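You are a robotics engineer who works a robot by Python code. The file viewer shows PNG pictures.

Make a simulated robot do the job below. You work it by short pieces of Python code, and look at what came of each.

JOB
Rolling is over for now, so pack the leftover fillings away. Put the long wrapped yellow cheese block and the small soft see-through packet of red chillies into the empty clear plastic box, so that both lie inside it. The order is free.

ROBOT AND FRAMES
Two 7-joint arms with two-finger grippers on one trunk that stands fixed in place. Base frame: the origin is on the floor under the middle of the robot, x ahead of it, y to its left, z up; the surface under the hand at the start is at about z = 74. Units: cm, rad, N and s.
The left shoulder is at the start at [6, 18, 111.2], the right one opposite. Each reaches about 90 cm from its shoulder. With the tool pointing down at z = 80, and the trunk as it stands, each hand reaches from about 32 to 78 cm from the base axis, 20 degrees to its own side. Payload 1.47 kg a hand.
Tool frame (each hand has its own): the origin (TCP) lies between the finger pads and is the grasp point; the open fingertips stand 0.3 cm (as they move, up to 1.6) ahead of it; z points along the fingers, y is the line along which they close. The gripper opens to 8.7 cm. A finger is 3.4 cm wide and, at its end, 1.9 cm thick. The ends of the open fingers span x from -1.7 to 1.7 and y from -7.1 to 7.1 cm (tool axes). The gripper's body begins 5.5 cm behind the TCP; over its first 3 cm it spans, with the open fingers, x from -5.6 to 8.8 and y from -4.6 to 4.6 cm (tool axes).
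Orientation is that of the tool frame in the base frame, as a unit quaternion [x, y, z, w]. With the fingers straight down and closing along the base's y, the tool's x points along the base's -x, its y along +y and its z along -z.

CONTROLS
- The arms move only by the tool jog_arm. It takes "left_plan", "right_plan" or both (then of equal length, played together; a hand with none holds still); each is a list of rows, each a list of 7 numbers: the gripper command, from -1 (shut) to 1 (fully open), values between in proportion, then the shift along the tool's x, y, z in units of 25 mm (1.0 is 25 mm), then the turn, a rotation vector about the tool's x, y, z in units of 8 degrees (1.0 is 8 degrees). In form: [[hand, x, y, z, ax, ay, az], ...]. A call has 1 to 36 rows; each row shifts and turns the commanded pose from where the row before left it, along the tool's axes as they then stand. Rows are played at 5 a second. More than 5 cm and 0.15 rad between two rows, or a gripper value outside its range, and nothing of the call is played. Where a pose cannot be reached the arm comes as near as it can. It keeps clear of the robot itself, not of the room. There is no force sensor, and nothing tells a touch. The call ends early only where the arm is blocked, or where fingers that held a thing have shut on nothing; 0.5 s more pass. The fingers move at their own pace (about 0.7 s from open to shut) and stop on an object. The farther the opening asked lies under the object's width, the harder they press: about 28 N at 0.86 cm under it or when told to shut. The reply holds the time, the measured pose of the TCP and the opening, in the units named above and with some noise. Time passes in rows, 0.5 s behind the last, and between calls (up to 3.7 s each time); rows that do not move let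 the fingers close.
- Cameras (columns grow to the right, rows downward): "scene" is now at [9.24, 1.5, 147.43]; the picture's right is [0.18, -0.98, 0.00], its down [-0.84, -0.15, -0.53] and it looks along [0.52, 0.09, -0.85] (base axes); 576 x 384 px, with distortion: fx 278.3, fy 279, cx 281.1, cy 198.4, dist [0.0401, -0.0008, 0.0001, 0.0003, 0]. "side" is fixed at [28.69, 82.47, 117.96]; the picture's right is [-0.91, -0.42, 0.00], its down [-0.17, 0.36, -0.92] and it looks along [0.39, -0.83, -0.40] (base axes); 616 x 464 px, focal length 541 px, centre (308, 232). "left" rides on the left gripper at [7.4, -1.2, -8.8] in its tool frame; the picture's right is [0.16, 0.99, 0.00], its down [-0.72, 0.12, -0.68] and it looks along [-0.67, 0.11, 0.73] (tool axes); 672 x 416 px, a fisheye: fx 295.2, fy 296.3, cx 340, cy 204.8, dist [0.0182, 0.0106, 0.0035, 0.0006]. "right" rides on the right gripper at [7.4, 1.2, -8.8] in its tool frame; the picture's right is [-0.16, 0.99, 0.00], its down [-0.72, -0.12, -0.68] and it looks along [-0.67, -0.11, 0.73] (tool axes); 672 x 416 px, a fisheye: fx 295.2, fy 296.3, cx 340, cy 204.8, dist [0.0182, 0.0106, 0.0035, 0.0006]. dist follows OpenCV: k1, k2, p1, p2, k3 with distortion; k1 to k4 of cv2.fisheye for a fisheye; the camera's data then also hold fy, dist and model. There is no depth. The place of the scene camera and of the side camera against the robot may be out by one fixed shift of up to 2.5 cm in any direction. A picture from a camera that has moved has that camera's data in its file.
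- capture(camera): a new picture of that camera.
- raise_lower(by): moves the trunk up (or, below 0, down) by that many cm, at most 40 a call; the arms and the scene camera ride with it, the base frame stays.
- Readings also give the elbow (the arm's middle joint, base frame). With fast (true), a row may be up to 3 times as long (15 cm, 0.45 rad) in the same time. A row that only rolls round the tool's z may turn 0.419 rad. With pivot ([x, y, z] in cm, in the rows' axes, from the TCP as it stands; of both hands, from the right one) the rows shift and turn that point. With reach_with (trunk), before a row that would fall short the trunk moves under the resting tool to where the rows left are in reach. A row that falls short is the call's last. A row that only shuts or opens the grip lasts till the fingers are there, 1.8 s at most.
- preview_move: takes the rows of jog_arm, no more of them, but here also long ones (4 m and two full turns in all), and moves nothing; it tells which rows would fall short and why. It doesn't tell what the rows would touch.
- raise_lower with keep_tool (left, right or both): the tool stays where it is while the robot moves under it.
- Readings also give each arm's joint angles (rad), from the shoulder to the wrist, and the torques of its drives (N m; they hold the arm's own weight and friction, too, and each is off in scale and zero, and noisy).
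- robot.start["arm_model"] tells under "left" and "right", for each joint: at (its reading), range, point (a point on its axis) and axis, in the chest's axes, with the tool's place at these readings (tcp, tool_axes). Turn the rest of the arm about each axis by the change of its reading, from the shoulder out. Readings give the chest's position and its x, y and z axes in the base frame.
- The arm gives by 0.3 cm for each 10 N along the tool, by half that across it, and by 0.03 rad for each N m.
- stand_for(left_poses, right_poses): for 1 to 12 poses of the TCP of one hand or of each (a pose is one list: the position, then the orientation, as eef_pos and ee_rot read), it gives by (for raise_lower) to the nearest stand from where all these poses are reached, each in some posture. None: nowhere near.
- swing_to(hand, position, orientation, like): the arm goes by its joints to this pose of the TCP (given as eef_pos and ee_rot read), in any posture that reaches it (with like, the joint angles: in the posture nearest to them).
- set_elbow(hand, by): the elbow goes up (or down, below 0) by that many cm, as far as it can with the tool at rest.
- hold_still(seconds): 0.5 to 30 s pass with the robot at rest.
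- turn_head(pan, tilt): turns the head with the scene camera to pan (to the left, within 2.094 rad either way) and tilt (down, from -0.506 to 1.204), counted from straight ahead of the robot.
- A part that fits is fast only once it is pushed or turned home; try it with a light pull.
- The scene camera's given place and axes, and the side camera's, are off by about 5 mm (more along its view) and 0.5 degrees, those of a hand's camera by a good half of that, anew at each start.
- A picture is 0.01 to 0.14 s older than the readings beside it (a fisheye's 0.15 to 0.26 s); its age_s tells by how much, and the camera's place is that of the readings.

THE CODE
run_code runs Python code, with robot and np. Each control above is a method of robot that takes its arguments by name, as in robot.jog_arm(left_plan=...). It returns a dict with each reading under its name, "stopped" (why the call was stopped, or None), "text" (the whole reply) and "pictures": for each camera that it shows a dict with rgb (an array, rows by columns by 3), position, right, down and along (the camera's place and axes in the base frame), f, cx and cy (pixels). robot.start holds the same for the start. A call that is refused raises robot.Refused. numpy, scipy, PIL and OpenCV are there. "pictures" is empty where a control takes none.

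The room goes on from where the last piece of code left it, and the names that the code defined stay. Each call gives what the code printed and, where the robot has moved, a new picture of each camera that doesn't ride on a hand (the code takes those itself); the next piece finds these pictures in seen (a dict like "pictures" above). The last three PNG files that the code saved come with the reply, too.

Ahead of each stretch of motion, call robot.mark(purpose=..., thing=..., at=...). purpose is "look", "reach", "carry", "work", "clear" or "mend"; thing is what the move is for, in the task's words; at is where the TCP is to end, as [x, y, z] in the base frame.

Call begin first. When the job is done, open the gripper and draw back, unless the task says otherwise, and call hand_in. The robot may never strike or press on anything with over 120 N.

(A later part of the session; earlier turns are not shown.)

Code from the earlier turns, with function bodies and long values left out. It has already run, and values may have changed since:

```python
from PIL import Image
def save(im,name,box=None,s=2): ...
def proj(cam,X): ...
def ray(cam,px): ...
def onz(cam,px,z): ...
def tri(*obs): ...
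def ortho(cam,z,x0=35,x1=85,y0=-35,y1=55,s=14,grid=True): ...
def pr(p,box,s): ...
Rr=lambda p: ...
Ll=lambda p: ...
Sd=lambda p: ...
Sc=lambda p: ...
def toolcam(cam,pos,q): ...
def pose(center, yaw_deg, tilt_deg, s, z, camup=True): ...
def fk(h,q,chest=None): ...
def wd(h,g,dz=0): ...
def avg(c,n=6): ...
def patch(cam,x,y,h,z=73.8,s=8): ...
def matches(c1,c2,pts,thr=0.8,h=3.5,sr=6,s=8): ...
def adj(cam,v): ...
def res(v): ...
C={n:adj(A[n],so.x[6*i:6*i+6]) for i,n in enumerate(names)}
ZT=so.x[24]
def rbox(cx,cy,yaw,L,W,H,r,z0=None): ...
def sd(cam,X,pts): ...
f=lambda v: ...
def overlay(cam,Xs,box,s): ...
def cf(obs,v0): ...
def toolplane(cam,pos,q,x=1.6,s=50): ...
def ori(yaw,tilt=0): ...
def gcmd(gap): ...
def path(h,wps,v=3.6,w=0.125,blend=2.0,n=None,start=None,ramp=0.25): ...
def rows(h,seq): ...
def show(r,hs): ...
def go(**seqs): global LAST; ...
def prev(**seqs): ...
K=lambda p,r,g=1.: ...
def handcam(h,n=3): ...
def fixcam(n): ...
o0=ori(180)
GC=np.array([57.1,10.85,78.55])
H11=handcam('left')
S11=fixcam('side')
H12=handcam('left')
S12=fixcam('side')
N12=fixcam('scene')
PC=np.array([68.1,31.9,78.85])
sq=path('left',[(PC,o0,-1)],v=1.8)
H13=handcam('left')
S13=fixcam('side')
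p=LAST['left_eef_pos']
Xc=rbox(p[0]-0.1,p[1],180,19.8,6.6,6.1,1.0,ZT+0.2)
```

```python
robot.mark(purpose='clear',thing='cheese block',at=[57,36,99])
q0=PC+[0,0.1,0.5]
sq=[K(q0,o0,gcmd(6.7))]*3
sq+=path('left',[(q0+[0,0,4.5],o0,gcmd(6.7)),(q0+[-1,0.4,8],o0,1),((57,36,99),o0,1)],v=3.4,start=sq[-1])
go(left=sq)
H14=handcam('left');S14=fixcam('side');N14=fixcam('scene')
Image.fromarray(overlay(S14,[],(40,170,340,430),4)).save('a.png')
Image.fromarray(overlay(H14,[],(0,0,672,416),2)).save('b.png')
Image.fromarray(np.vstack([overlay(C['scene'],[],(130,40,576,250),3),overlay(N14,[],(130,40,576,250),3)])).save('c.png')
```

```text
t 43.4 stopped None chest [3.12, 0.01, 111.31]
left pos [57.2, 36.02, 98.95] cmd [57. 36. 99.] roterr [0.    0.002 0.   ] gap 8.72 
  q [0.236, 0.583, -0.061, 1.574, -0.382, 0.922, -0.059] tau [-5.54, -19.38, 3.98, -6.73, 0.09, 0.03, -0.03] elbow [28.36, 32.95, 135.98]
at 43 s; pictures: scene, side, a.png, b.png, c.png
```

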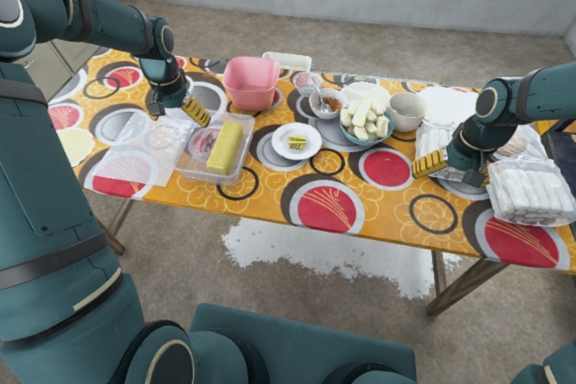

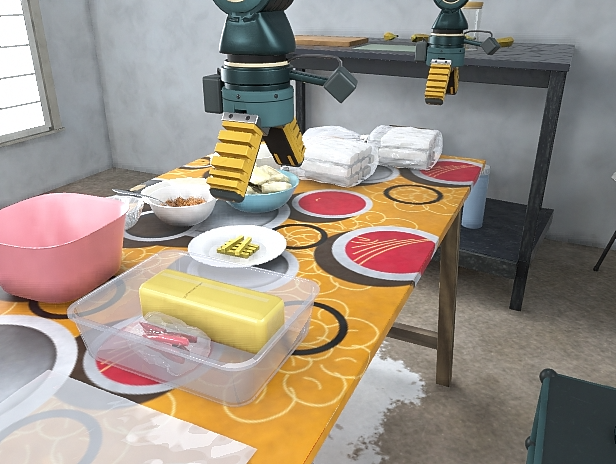

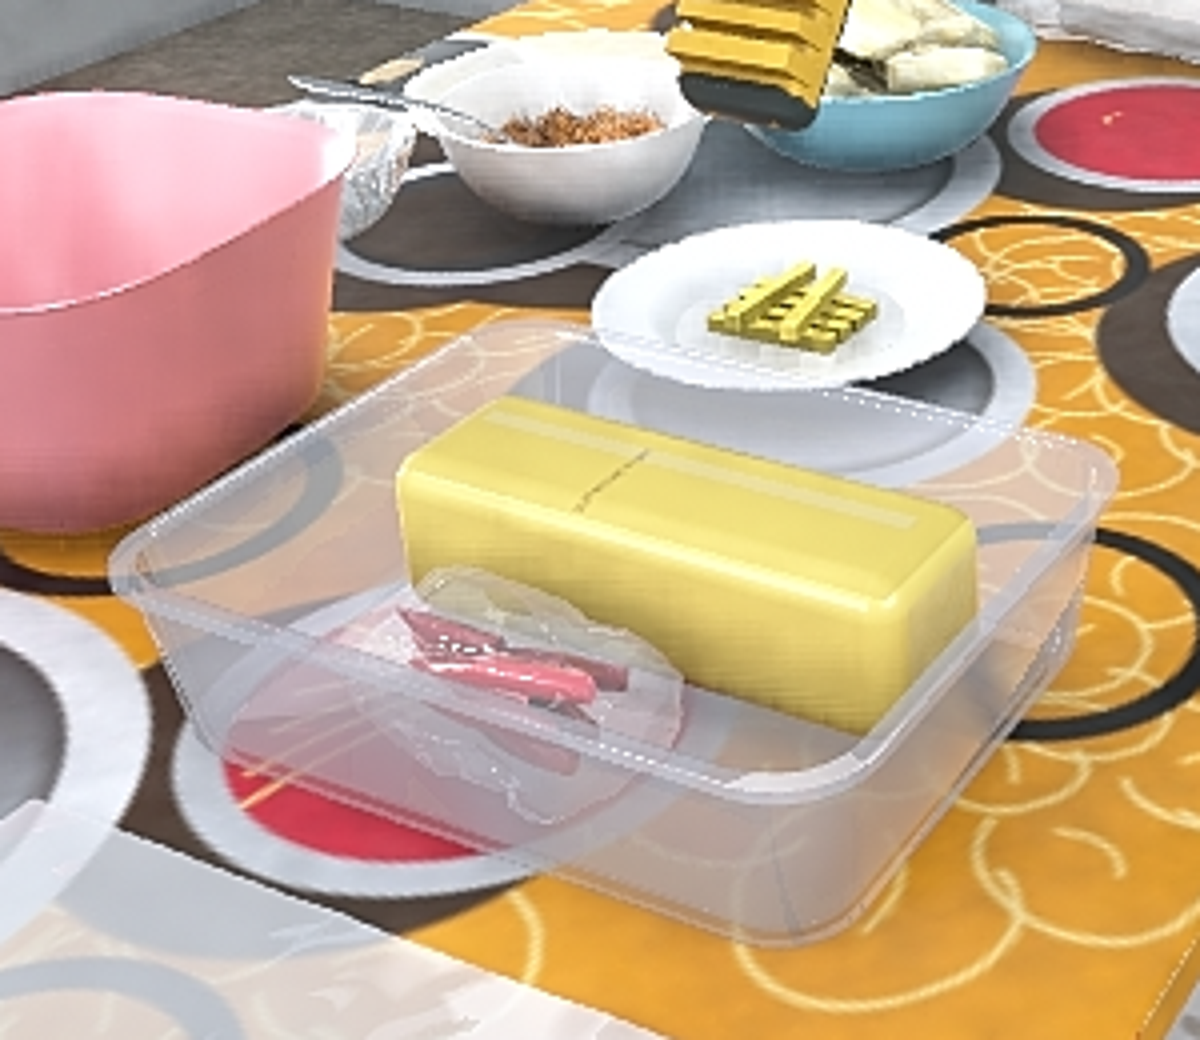

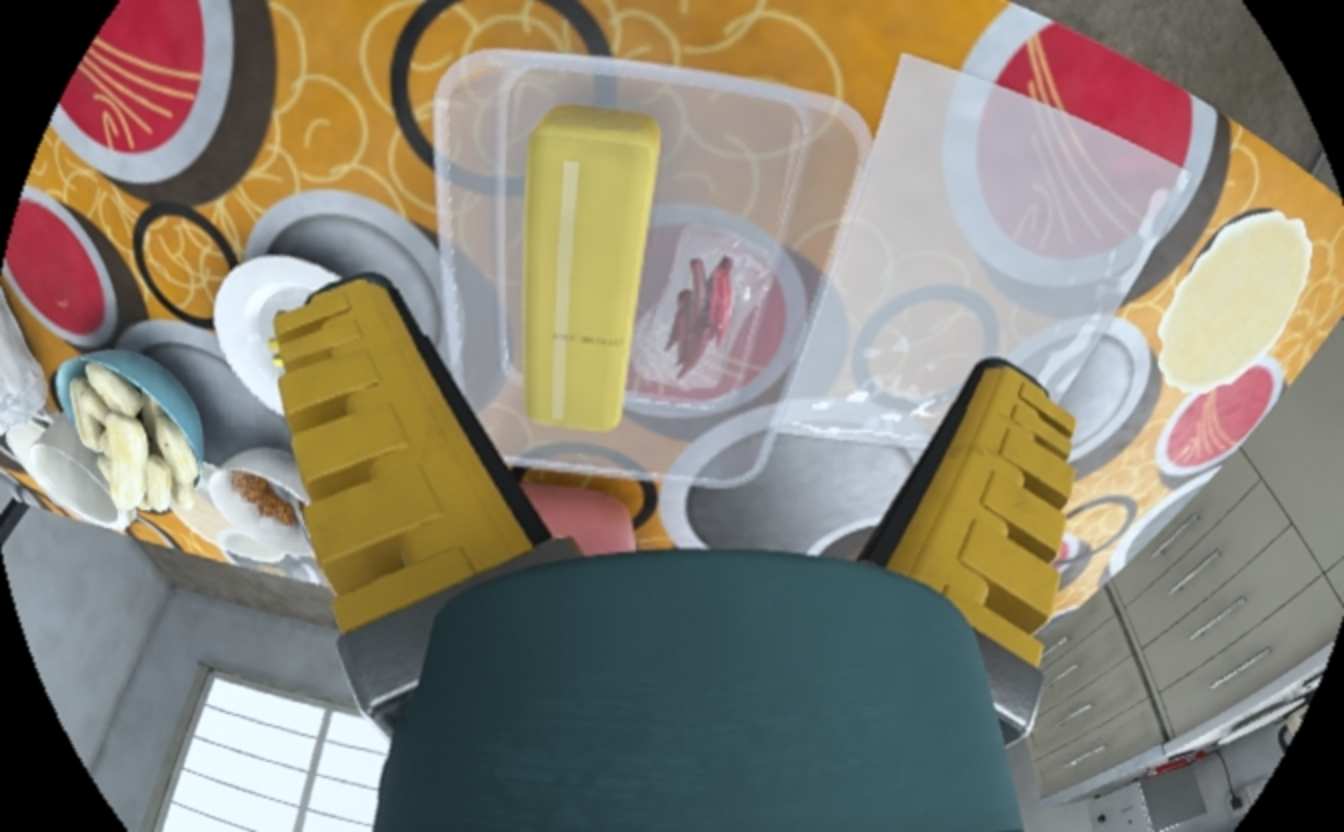

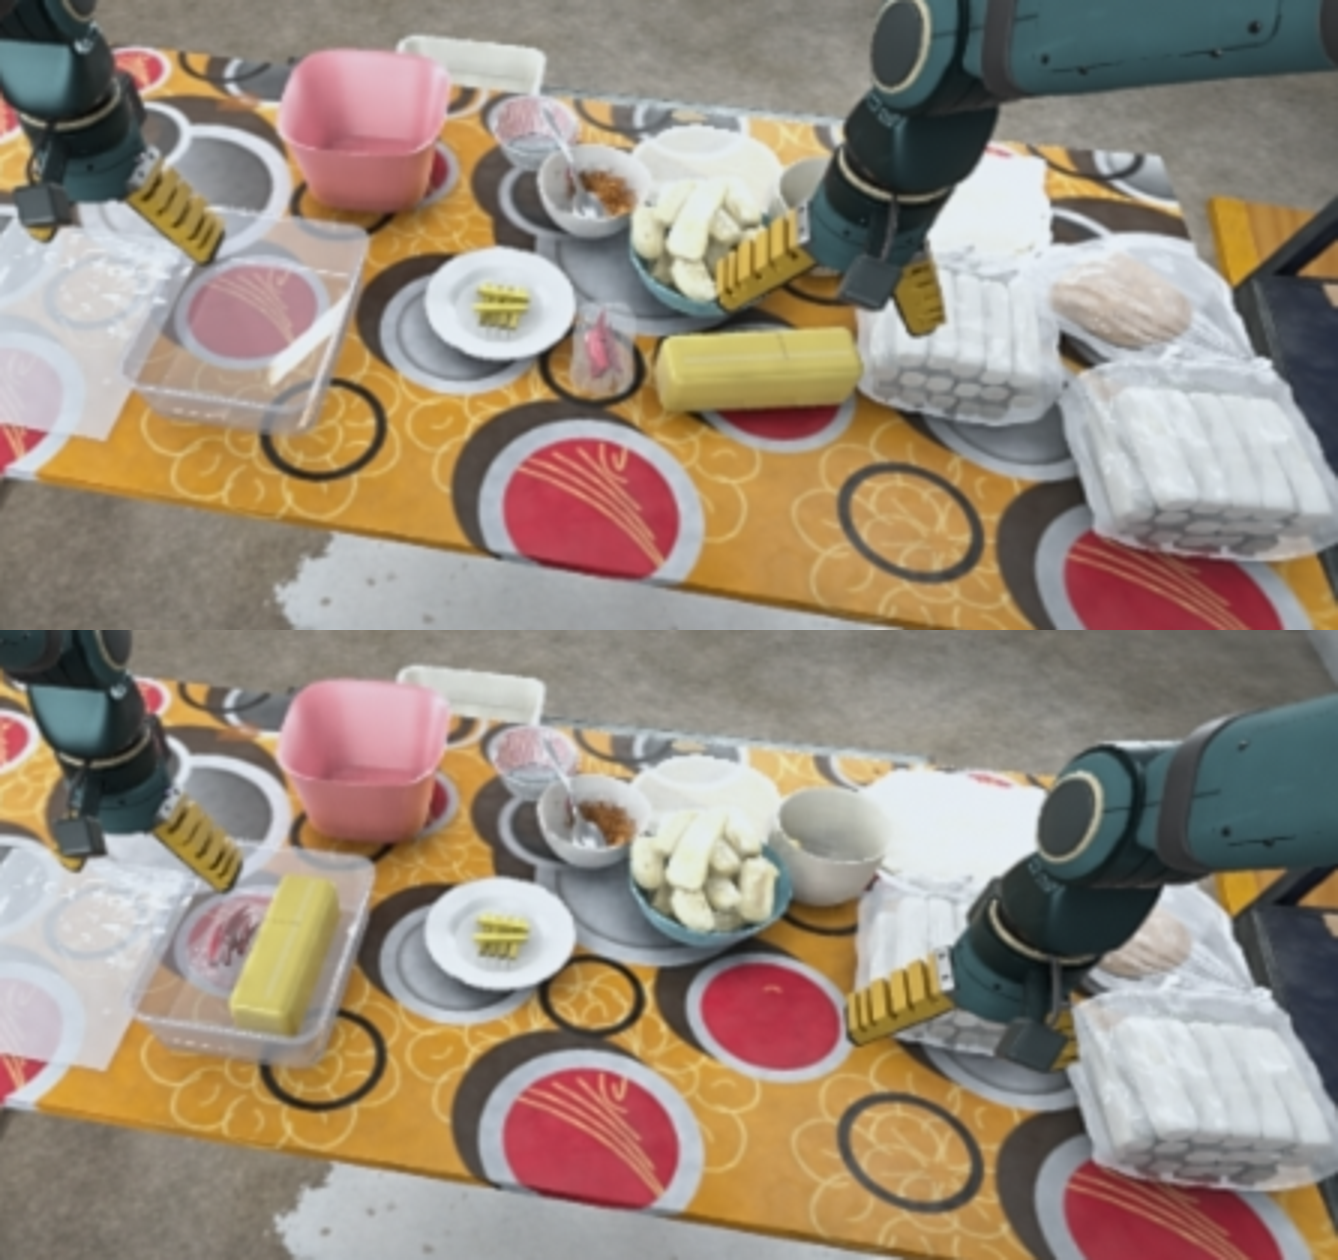

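```python
H15=handcam('left');S15=fixcam('side')
Image.fromarray(np.hstack([ortho(c,80.7,50,88,20,50,13) for c in (C['left'],H15,C['side'],S15)])).save('a.png')
print(np.abs(S15['rgb'][250:410,60:320].astype(float)-S14['rgb'][250:410,60:320]).mean())
```

```text
0.48441506410256413
at 43 s; pictures: a.png
```

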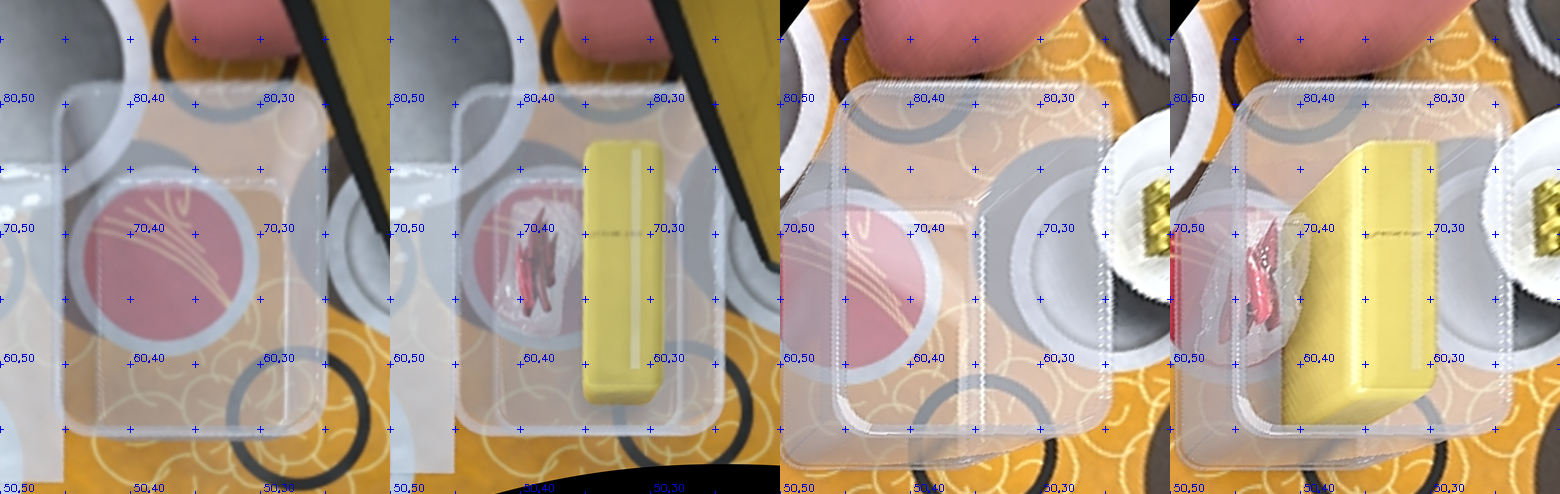

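Request:
hand_in()

```text
Handed in.
```

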